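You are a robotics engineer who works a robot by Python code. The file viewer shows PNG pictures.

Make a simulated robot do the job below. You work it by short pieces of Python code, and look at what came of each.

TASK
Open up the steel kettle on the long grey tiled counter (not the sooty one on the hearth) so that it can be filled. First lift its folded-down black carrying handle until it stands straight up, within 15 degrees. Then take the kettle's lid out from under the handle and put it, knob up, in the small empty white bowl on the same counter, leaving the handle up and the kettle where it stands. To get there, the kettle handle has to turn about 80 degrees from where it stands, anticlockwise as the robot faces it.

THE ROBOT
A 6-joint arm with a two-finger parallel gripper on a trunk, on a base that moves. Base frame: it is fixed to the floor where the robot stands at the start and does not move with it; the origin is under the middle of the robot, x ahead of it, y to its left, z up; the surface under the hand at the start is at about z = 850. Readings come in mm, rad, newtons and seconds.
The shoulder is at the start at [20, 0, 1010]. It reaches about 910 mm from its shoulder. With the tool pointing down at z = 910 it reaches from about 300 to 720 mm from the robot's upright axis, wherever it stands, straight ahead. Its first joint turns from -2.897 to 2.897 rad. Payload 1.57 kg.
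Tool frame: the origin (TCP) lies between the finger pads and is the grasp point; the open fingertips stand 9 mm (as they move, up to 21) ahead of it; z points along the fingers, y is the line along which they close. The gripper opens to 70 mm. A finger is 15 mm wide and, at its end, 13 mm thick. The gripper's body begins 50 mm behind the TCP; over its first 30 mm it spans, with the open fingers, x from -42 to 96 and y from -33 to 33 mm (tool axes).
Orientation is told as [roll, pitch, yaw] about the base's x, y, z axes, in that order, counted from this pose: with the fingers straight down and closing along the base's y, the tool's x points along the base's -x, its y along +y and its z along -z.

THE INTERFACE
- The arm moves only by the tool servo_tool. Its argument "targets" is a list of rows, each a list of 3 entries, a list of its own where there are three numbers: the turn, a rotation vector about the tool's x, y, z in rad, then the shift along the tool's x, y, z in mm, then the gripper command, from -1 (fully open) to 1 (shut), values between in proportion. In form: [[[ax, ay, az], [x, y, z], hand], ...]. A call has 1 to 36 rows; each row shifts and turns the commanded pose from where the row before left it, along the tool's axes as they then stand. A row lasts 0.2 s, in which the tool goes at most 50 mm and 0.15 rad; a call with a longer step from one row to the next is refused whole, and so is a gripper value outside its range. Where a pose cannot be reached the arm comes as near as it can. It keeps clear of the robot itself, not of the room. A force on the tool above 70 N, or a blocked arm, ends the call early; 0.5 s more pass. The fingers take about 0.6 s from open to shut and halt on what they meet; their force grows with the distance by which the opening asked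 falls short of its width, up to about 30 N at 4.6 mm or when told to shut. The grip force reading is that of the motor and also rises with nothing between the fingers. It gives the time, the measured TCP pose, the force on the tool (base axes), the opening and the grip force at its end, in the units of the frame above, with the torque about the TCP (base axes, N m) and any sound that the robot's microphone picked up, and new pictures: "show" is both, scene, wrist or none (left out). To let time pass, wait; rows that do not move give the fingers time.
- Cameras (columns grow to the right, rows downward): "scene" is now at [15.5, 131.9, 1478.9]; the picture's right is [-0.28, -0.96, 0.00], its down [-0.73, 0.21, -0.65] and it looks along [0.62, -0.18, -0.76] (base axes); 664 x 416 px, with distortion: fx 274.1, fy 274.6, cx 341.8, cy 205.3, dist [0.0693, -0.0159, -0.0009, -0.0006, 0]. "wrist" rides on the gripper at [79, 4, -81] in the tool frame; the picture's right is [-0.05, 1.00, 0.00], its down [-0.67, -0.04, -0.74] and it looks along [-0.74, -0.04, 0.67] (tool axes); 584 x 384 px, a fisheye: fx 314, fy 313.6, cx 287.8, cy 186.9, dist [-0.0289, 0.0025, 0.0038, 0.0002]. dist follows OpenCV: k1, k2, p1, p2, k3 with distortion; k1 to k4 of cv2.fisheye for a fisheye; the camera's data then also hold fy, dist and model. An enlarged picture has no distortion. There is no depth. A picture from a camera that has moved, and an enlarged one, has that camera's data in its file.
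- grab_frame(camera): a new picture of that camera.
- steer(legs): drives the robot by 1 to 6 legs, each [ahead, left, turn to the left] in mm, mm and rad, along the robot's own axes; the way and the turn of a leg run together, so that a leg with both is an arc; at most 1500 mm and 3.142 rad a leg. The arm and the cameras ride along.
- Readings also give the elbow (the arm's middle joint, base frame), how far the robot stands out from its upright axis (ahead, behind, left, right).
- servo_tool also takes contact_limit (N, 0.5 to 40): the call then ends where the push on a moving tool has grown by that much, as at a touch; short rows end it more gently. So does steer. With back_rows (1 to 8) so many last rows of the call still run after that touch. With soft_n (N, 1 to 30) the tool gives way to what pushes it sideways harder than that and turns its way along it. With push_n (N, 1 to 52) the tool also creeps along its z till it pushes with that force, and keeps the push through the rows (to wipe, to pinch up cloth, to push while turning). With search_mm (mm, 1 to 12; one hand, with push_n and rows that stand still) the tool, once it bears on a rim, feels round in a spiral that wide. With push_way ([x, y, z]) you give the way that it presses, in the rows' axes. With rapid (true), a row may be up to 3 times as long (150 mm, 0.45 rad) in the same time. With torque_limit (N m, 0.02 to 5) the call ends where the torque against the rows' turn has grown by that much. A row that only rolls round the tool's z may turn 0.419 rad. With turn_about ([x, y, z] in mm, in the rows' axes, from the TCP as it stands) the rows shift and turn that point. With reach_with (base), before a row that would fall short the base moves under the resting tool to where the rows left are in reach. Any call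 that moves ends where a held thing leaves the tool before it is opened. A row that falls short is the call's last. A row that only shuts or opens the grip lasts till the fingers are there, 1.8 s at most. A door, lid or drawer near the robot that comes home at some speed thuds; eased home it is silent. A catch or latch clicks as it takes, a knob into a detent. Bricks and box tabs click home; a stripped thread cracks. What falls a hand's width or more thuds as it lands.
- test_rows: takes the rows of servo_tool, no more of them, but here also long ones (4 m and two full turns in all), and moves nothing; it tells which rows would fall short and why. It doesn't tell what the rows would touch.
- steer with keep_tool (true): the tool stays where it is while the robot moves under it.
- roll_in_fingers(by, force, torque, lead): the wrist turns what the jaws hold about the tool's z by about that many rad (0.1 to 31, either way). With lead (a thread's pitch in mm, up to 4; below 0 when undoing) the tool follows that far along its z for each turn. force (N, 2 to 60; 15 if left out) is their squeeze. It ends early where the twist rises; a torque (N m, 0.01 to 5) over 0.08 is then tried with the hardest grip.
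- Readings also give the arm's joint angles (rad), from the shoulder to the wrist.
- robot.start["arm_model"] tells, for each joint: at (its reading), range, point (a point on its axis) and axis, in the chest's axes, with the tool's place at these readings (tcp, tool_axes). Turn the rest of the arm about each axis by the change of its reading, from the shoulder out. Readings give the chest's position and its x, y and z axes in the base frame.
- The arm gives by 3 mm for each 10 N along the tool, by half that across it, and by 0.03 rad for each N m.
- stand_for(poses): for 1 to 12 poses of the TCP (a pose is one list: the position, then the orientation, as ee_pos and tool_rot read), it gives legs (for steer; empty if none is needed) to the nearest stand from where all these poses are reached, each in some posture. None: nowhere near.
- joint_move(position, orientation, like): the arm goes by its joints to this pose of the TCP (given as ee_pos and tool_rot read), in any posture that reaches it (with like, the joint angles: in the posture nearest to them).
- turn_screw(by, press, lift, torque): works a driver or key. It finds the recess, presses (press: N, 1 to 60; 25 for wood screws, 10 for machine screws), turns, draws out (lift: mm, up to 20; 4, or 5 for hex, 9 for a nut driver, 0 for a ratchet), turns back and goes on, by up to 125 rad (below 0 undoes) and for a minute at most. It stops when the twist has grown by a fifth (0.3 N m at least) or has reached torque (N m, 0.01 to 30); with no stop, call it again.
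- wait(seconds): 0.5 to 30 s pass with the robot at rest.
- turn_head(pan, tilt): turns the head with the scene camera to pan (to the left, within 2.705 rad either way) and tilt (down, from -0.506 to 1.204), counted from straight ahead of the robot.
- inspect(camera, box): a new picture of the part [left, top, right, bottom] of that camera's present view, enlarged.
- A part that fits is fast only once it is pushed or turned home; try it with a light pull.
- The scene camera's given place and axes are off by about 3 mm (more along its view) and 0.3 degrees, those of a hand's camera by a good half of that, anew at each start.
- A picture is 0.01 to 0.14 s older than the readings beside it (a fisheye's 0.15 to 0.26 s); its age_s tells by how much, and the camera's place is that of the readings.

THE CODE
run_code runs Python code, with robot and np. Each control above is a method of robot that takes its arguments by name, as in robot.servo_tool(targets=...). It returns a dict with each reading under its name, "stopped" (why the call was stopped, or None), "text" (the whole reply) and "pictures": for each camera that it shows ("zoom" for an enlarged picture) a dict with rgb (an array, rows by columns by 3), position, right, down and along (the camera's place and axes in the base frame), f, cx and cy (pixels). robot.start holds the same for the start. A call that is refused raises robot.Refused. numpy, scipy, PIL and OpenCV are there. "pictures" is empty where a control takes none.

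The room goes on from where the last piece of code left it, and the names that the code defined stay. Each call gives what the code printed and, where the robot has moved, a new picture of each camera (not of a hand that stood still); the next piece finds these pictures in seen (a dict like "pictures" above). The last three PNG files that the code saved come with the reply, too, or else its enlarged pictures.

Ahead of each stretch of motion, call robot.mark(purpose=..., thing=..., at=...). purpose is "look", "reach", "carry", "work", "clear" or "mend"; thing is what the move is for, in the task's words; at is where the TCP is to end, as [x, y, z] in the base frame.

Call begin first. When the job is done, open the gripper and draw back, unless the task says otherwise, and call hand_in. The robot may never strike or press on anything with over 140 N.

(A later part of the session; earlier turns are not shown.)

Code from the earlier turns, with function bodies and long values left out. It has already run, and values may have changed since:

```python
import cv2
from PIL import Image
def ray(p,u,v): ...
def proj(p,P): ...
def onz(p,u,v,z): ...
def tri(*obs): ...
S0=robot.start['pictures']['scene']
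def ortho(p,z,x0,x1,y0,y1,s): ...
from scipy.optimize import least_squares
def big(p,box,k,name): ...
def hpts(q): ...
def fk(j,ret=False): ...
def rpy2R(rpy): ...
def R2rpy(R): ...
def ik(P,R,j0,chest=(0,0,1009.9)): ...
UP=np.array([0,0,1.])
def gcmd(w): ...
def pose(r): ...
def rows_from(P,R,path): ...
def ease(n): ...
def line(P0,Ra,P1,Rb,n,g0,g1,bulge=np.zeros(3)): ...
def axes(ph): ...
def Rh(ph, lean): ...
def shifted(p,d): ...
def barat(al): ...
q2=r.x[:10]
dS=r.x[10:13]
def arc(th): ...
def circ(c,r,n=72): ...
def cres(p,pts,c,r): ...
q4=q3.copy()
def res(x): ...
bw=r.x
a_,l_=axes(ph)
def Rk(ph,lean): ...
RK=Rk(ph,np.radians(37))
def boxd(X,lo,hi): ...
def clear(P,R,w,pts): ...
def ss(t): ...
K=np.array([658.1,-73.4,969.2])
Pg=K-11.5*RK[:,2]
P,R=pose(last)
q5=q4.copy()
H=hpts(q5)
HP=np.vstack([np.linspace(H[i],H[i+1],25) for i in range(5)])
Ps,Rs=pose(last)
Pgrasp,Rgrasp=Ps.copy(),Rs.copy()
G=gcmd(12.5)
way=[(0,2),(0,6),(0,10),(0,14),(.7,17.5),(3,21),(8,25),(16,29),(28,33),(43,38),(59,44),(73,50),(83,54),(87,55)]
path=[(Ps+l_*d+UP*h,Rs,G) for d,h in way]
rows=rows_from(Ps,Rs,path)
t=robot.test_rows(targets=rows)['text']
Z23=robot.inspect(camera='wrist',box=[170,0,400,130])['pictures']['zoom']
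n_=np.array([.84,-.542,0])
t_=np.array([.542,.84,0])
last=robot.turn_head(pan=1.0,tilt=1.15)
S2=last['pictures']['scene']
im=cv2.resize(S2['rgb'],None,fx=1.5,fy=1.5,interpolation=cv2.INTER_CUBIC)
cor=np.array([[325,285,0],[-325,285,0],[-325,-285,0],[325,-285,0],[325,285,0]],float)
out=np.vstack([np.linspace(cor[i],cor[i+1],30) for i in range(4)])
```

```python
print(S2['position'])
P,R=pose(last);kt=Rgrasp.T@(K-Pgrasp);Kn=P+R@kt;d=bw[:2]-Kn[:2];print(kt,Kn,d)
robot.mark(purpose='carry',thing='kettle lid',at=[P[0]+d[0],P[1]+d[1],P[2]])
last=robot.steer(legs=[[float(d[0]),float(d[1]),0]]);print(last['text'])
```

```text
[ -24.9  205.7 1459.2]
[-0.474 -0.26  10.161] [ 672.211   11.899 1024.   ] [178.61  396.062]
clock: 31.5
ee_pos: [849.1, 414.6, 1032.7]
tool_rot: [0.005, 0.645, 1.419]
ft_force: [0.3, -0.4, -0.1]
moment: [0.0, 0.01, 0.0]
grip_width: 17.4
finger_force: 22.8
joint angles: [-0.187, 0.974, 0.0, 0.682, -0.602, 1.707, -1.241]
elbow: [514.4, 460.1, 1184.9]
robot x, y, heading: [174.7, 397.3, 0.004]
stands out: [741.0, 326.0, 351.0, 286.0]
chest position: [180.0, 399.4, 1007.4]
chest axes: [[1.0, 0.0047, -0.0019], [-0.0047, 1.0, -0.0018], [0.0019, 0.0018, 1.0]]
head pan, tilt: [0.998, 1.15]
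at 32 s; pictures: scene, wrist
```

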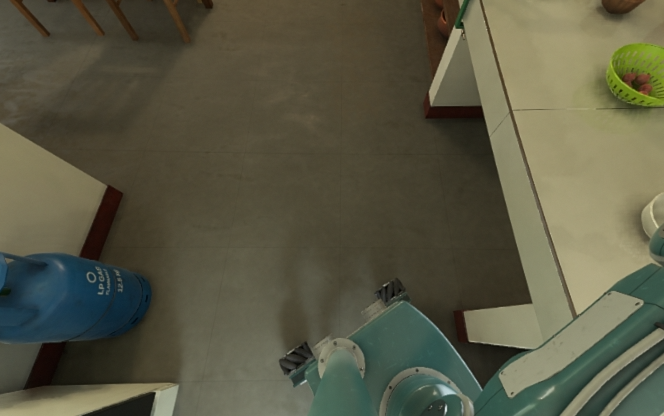

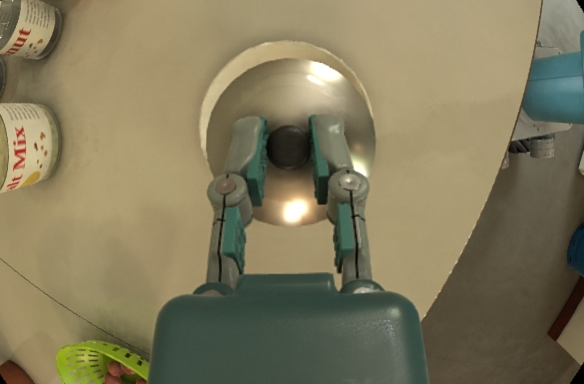

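```python
robot.mark(purpose='look',thing='white bowl and kettle',at=list(last['ee_pos']))
last=robot.turn_head(pan=-0.15,tilt=0.8);print(last['text'])
S3=last['pictures']['scene']
Z24=robot.inspect(camera='wrist',box=[180,25,400,235])['pictures']['zoom']
im=cv2.resize(Z24['rgb'],None,fx=2,fy=2,interpolation=cv2.INTER_CUBIC)
for u,v in proj(Z24,circ(bw[:3],bw[3])): cv2.circle(im,(int(2*u+1),int(2*v+1)),2,(255,0,0),-1)
Image.fromarray(im).save('a.png')
u,v=proj(S3,[657,-72,950])[0];Z25=robot.inspect(camera='scene',box=[int(u-45),int(v-42),int(u+45),int(v+42)])['pictures']['zoom'];Image.fromarray(Z25['rgb']).save('b.png')
u,v=proj(S3,[851,408,950])[0];Z26=robot.inspect(camera='scene',box=[int(u-55),int(v-50),int(u+55),int(v+50)])['pictures']['zoom'];Image.fromarray(Z26['rgb']).save('c.png')
```

```text
clock: 33.3
ee_pos: [849.2, 417.7, 1032.4]
tool_rot: [0.005, 0.646, 1.422]
ft_force: [-0.3, -0.2, -0.1]
moment: [0.01, 0.02, -0.01]
grip_width: 17.4
finger_force: 22.7
joint angles: [-0.19, 0.977, 0.0, 0.681, -0.606, 1.71, -1.239]
elbow: [513.1, 459.3, 1180.8]
robot x, y, heading: [174.7, 397.2, 0.004]
stands out: [741.0, 326.0, 289.0, 286.0]
chest position: [179.2, 396.8, 1008.7]
chest axes: [[1.0, 0.0047, -0.0019], [-0.0047, 1.0, -0.0012], [0.0019, 0.0012, 1.0]]
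head pan, tilt: [-0.148, 0.799]
at 33 s; pictures: scene, wrist, a.png, b.png, c.png
```

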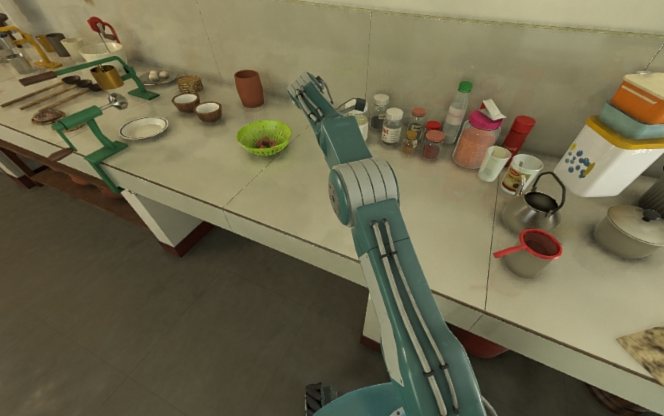

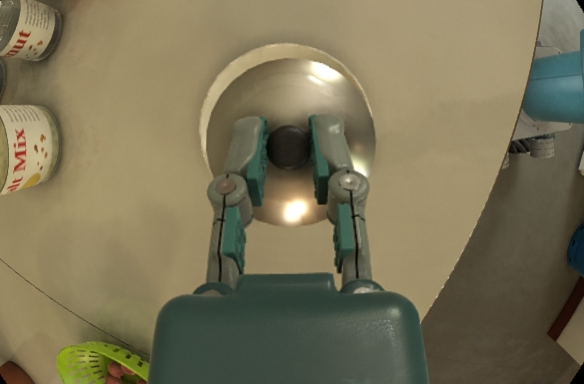

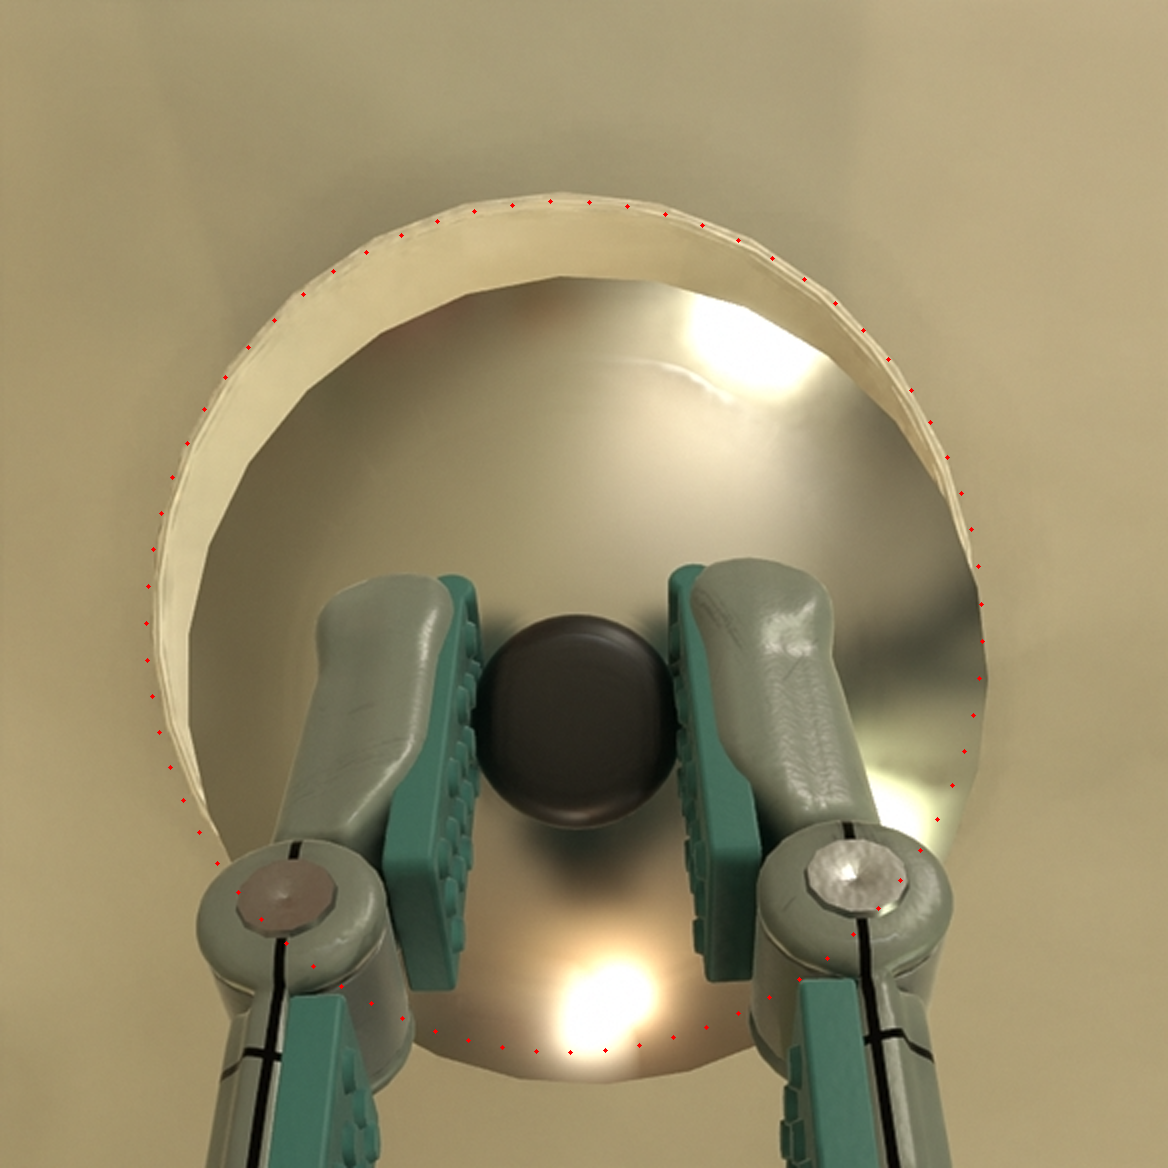

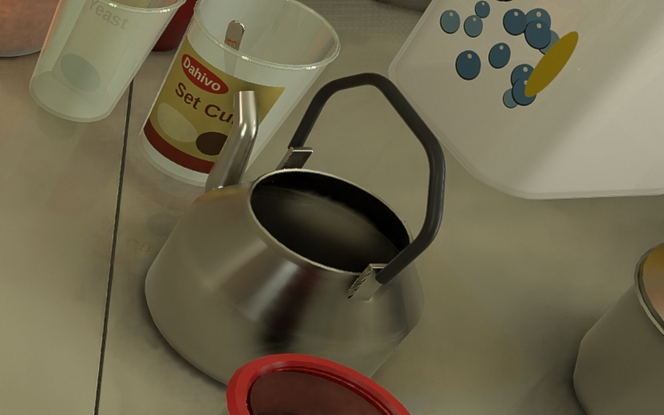

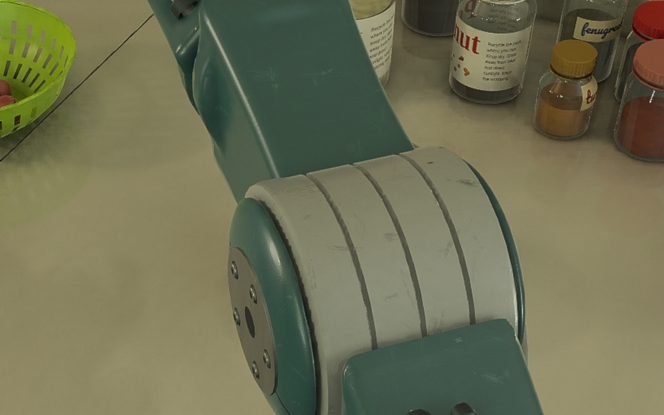

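```python
P,R=pose(last)
T=np.array([851.5,406.5,905.])-R@kt;T2=T-UP*22
print(clear(T2,R,34,circ(bw[:3],bw[3])))
rows=rows_from(P,R,line(P,R,T,R,9,G,G));t=robot.test_rows(targets=rows)['text'];print(t)
if 'every row' in t:
    robot.mark(purpose='carry',thing='kettle lid',at=(T-UP*11).tolist())
    last=robot.servo_tool(targets=rows);print(last['text'],T)
    if last['stopped'] is None:
        P,R=pose(last)
        path=[(np.r_[P[:2]+(T[:2]-P[:2])*min(1,i/4),P[2]-1.3*i],R,G) for i in range(1,19)]
        last=robot.servo_tool(targets=rows_from(P,R,path),contact_limit=2.5);print(last['text'])
        P,R=pose(last);print('knob',P+R@kt)
        Z27=robot.inspect(camera='wrist',box=[130,0,450,300])['pictures']['zoom']
```

```text
0.0
every row is in reach
clock: 35.5
ee_pos: [852.8, 412.7, 915.1]
tool_rot: [0.004, 0.646, 1.418]
ft_force: [0.5, -0.9, -1.6]
moment: [-0.01, -0.03, 0.0]
grip_width: 17.4
finger_force: 22.8
joint angles: [-0.183, 1.056, 0.0, 0.862, -0.602, 1.491, -1.096]
elbow: [525.8, 460.3, 1153.8]
joints allow a turn about the tool's z of: [4.014, -1.92]
robot x, y, heading: [174.7, 397.3, 0.004]
stands out: [747.0, 326.0, 289.0, 286.0]
chest position: [179.2, 396.8, 1008.7]
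chest axes: [[1.0, 0.0047, -0.0019], [-0.0047, 1.0, -0.0011], [0.0019, 0.0012, 1.0]]
head pan, tilt: [-0.148, 0.799] [852.144 412.207 913.4  ]
clock: 37.9
ee_pos: [851.8, 412.1, 905.3]
tool_rot: [0.006, 0.647, 1.421]
ft_force: [0.2, -0.4, -0.8]
moment: [-0.02, -0.01, 0.0]
grip_width: 17.4
finger_force: 22.3
joint angles: [-0.183, 1.063, 0.0, 0.873, -0.604, 1.477, -1.087]
elbow: [526.7, 458.5, 1155.4]
joints allow a turn about the tool's z of: [4.014, -1.92]
robot x, y, heading: [174.6, 397.3, 0.004]
stands out: [747.0, 326.0, 289.0, 286.0]
chest position: [179.2, 396.8, 1008.7]
chest axes: [[1.0, 0.0047, -0.0019], [-0.0047, 1.0, -0.0011], [0.0019, 0.0011, 1.0]]
head pan, tilt: [-0.148, 0.799]
stopped in row 10: the force on the tool changed by as much as was asked; the commanded pose now lies on the row's line, as far along as the tool got
knob [851.139 406.387 896.906]
at 38 s; pictures: scene, wrist, 059_zoom.png
```

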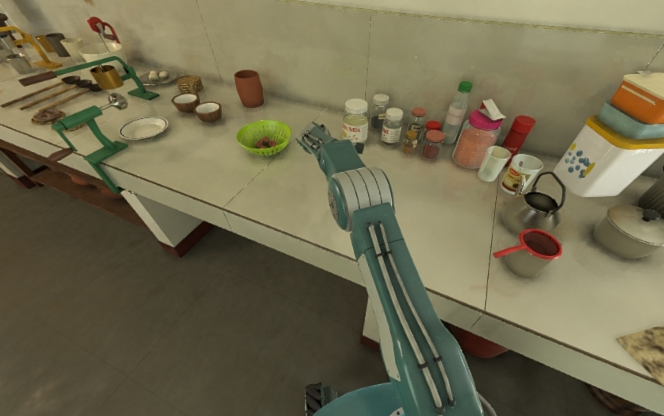

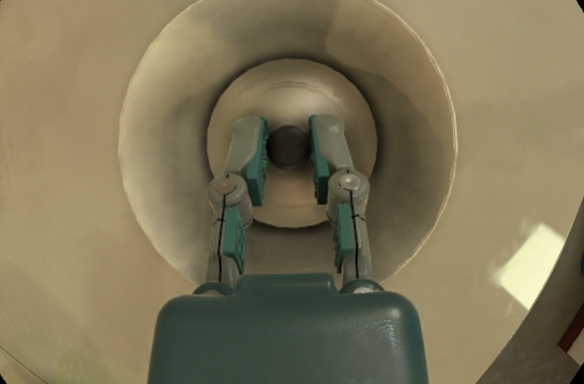

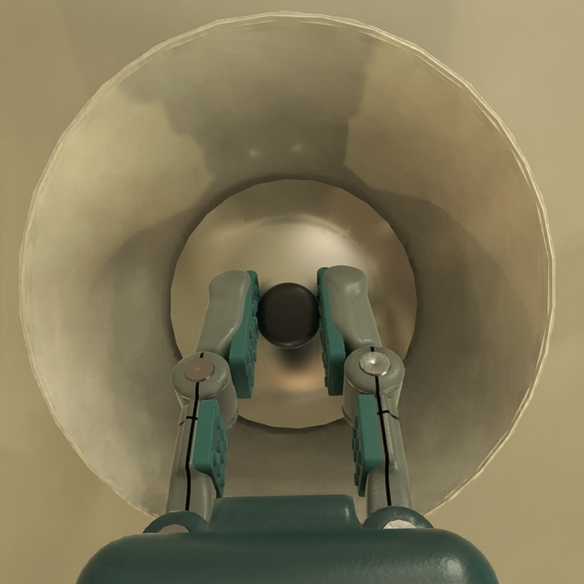

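```python
P,R=pose(last);print(clear(P,R,34,circ(bw[:3],bw[3])))
E=P+UP*135+l_*20-a_*15
path=[(P,R,gcmd(36))]+line(P,R,E,R,8,gcmd(36),-1,bulge=l_*8)
path=[(p,r,gcmd(36) if p[2]-P[2]<35 else -1) for p,r,g in path]
rows=rows_from(P,R,path);t=robot.test_rows(targets=rows)['text'];print(t)
if 'every row' in t:
    robot.mark(purpose='clear',thing='kettle lid',at=E.tolist())
    last=robot.servo_tool(targets=rows);print(last['text'])
```

```text
12.108803314741493
every row is in reach
clock: 40.5
ee_pos: [839.8, 433.9, 1040.4]
tool_rot: [0.006, 0.648, 1.422]
ft_force: [0.0, 0.1, -0.1]
moment: [0.04, -0.02, 0.01]
grip_width: 70.0
finger_force: 0.0
joint angles: [-0.218, 0.944, 0.0, 0.721, -0.6, 1.719, -1.213]
elbow: [504.2, 466.9, 1191.1]
joints allow a turn about the tool's z of: [4.189, -1.745]
robot x, y, heading: [174.6, 397.2, 0.004]
stands out: [732.0, 326.0, 289.0, 286.0]
chest position: [179.1, 396.9, 1008.7]
chest axes: [[1.0, 0.0047, -0.0019], [-0.0047, 1.0, -0.0012], [0.0018, 0.0012, 1.0]]
head pan, tilt: [-0.148, 0.799]
at 41 s; pictures: scene, wrist
```

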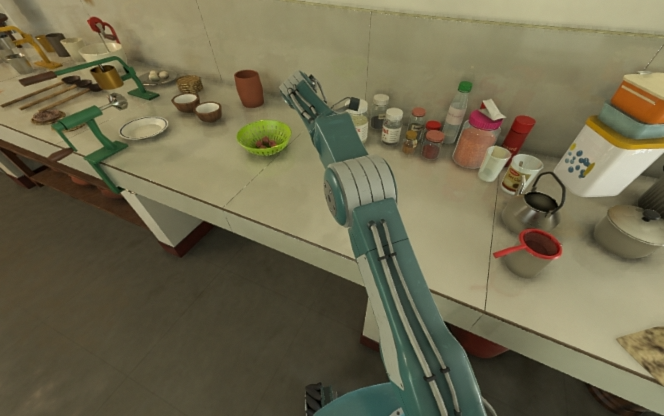

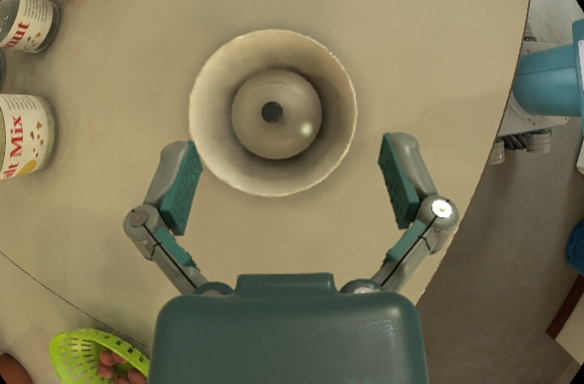

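```python
S4=seen['scene'];u,v=proj(S4,[657,-72,950])[0]
Z28=robot.inspect(camera='scene',box=[int(u-45),int(v-42),int(u+45),int(v+42)])['pictures']['zoom']
g=Z28['rgb'].astype(float).mean(2)
def hp(q): H=hpts(q);return np.vstack([np.linspace(H[i],H[i+1],12)[2:-2] for i in range(5)])
o=np.array([(381,279),(428,233),(438,151),(378,77),(329,84)],float)+[Z28['cx']-Z25['cx'],Z28['cy']-Z25['cy']]
def res(x):
    q=q5.copy();q[[0,1,3,4]]=x;return (proj(shifted(Z28,dS),hpts(q)[:5])-o).ravel()
r=least_squares(res,[657,-72,-.16,1.57]);print(r.x[:2],np.degrees(r.x[2:]),r.fun,'moved',r.x[:2]-q2[:2])
im=cv2.resize(Z28['rgb'],None,fx=2,fy=2,interpolation=cv2.INTER_CUBIC)
for al,c in ((75,(0,120,255)),(90,(255,0,0)),(105,(0,120,255))):
    q=q5.copy();q[[0,1,3]]=r.x[:3];q[4]=np.radians(al)
    for u,v in proj(shifted(Z28,dS),hp(q)): cv2.circle(im,(int(2*u+1),int(2*v+1)),2,c,-1)
Image.fromarray(im).save('a.png')
Image.fromarray(robot.inspect(camera='wrist',box=[180,20,370,205])['pictures']['zoom']['rgb']).save('b.png')
```

```text
[651.21  -69.786] [-10.695  90.213] [-0.25  -1.48   1.234 -0.848 -1.625  1.013  1.343 -1.63  -0.707  3.37 ] moved [-3.962  6.09 ]
at 41 s; pictures: a.png, b.png
```

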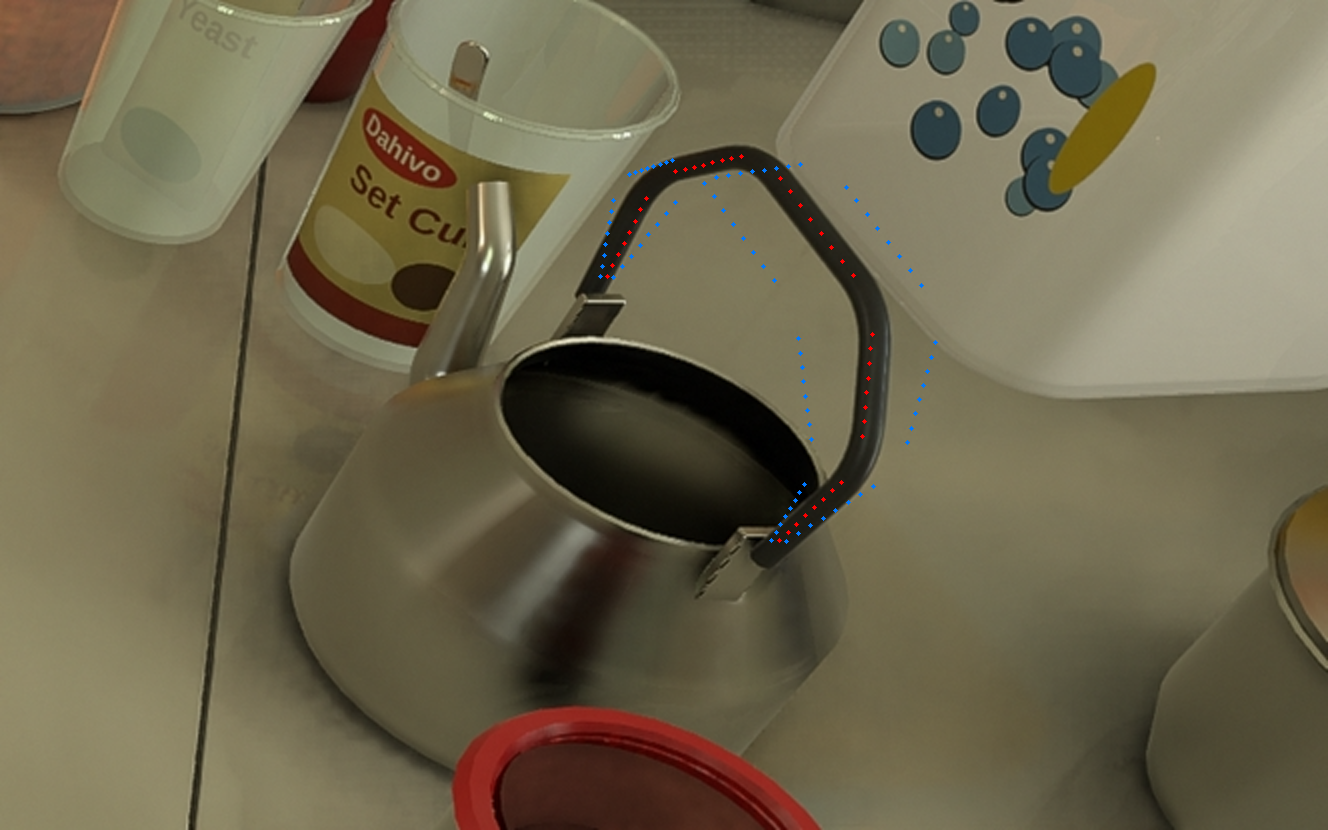

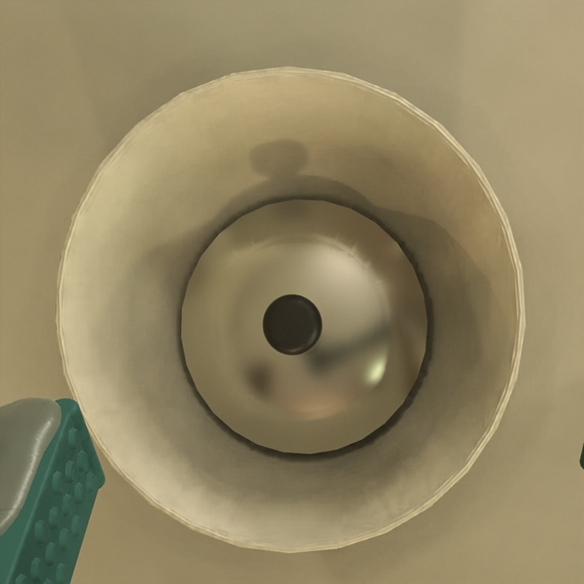

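Request:
hand_in()

```text
Handed in.
```

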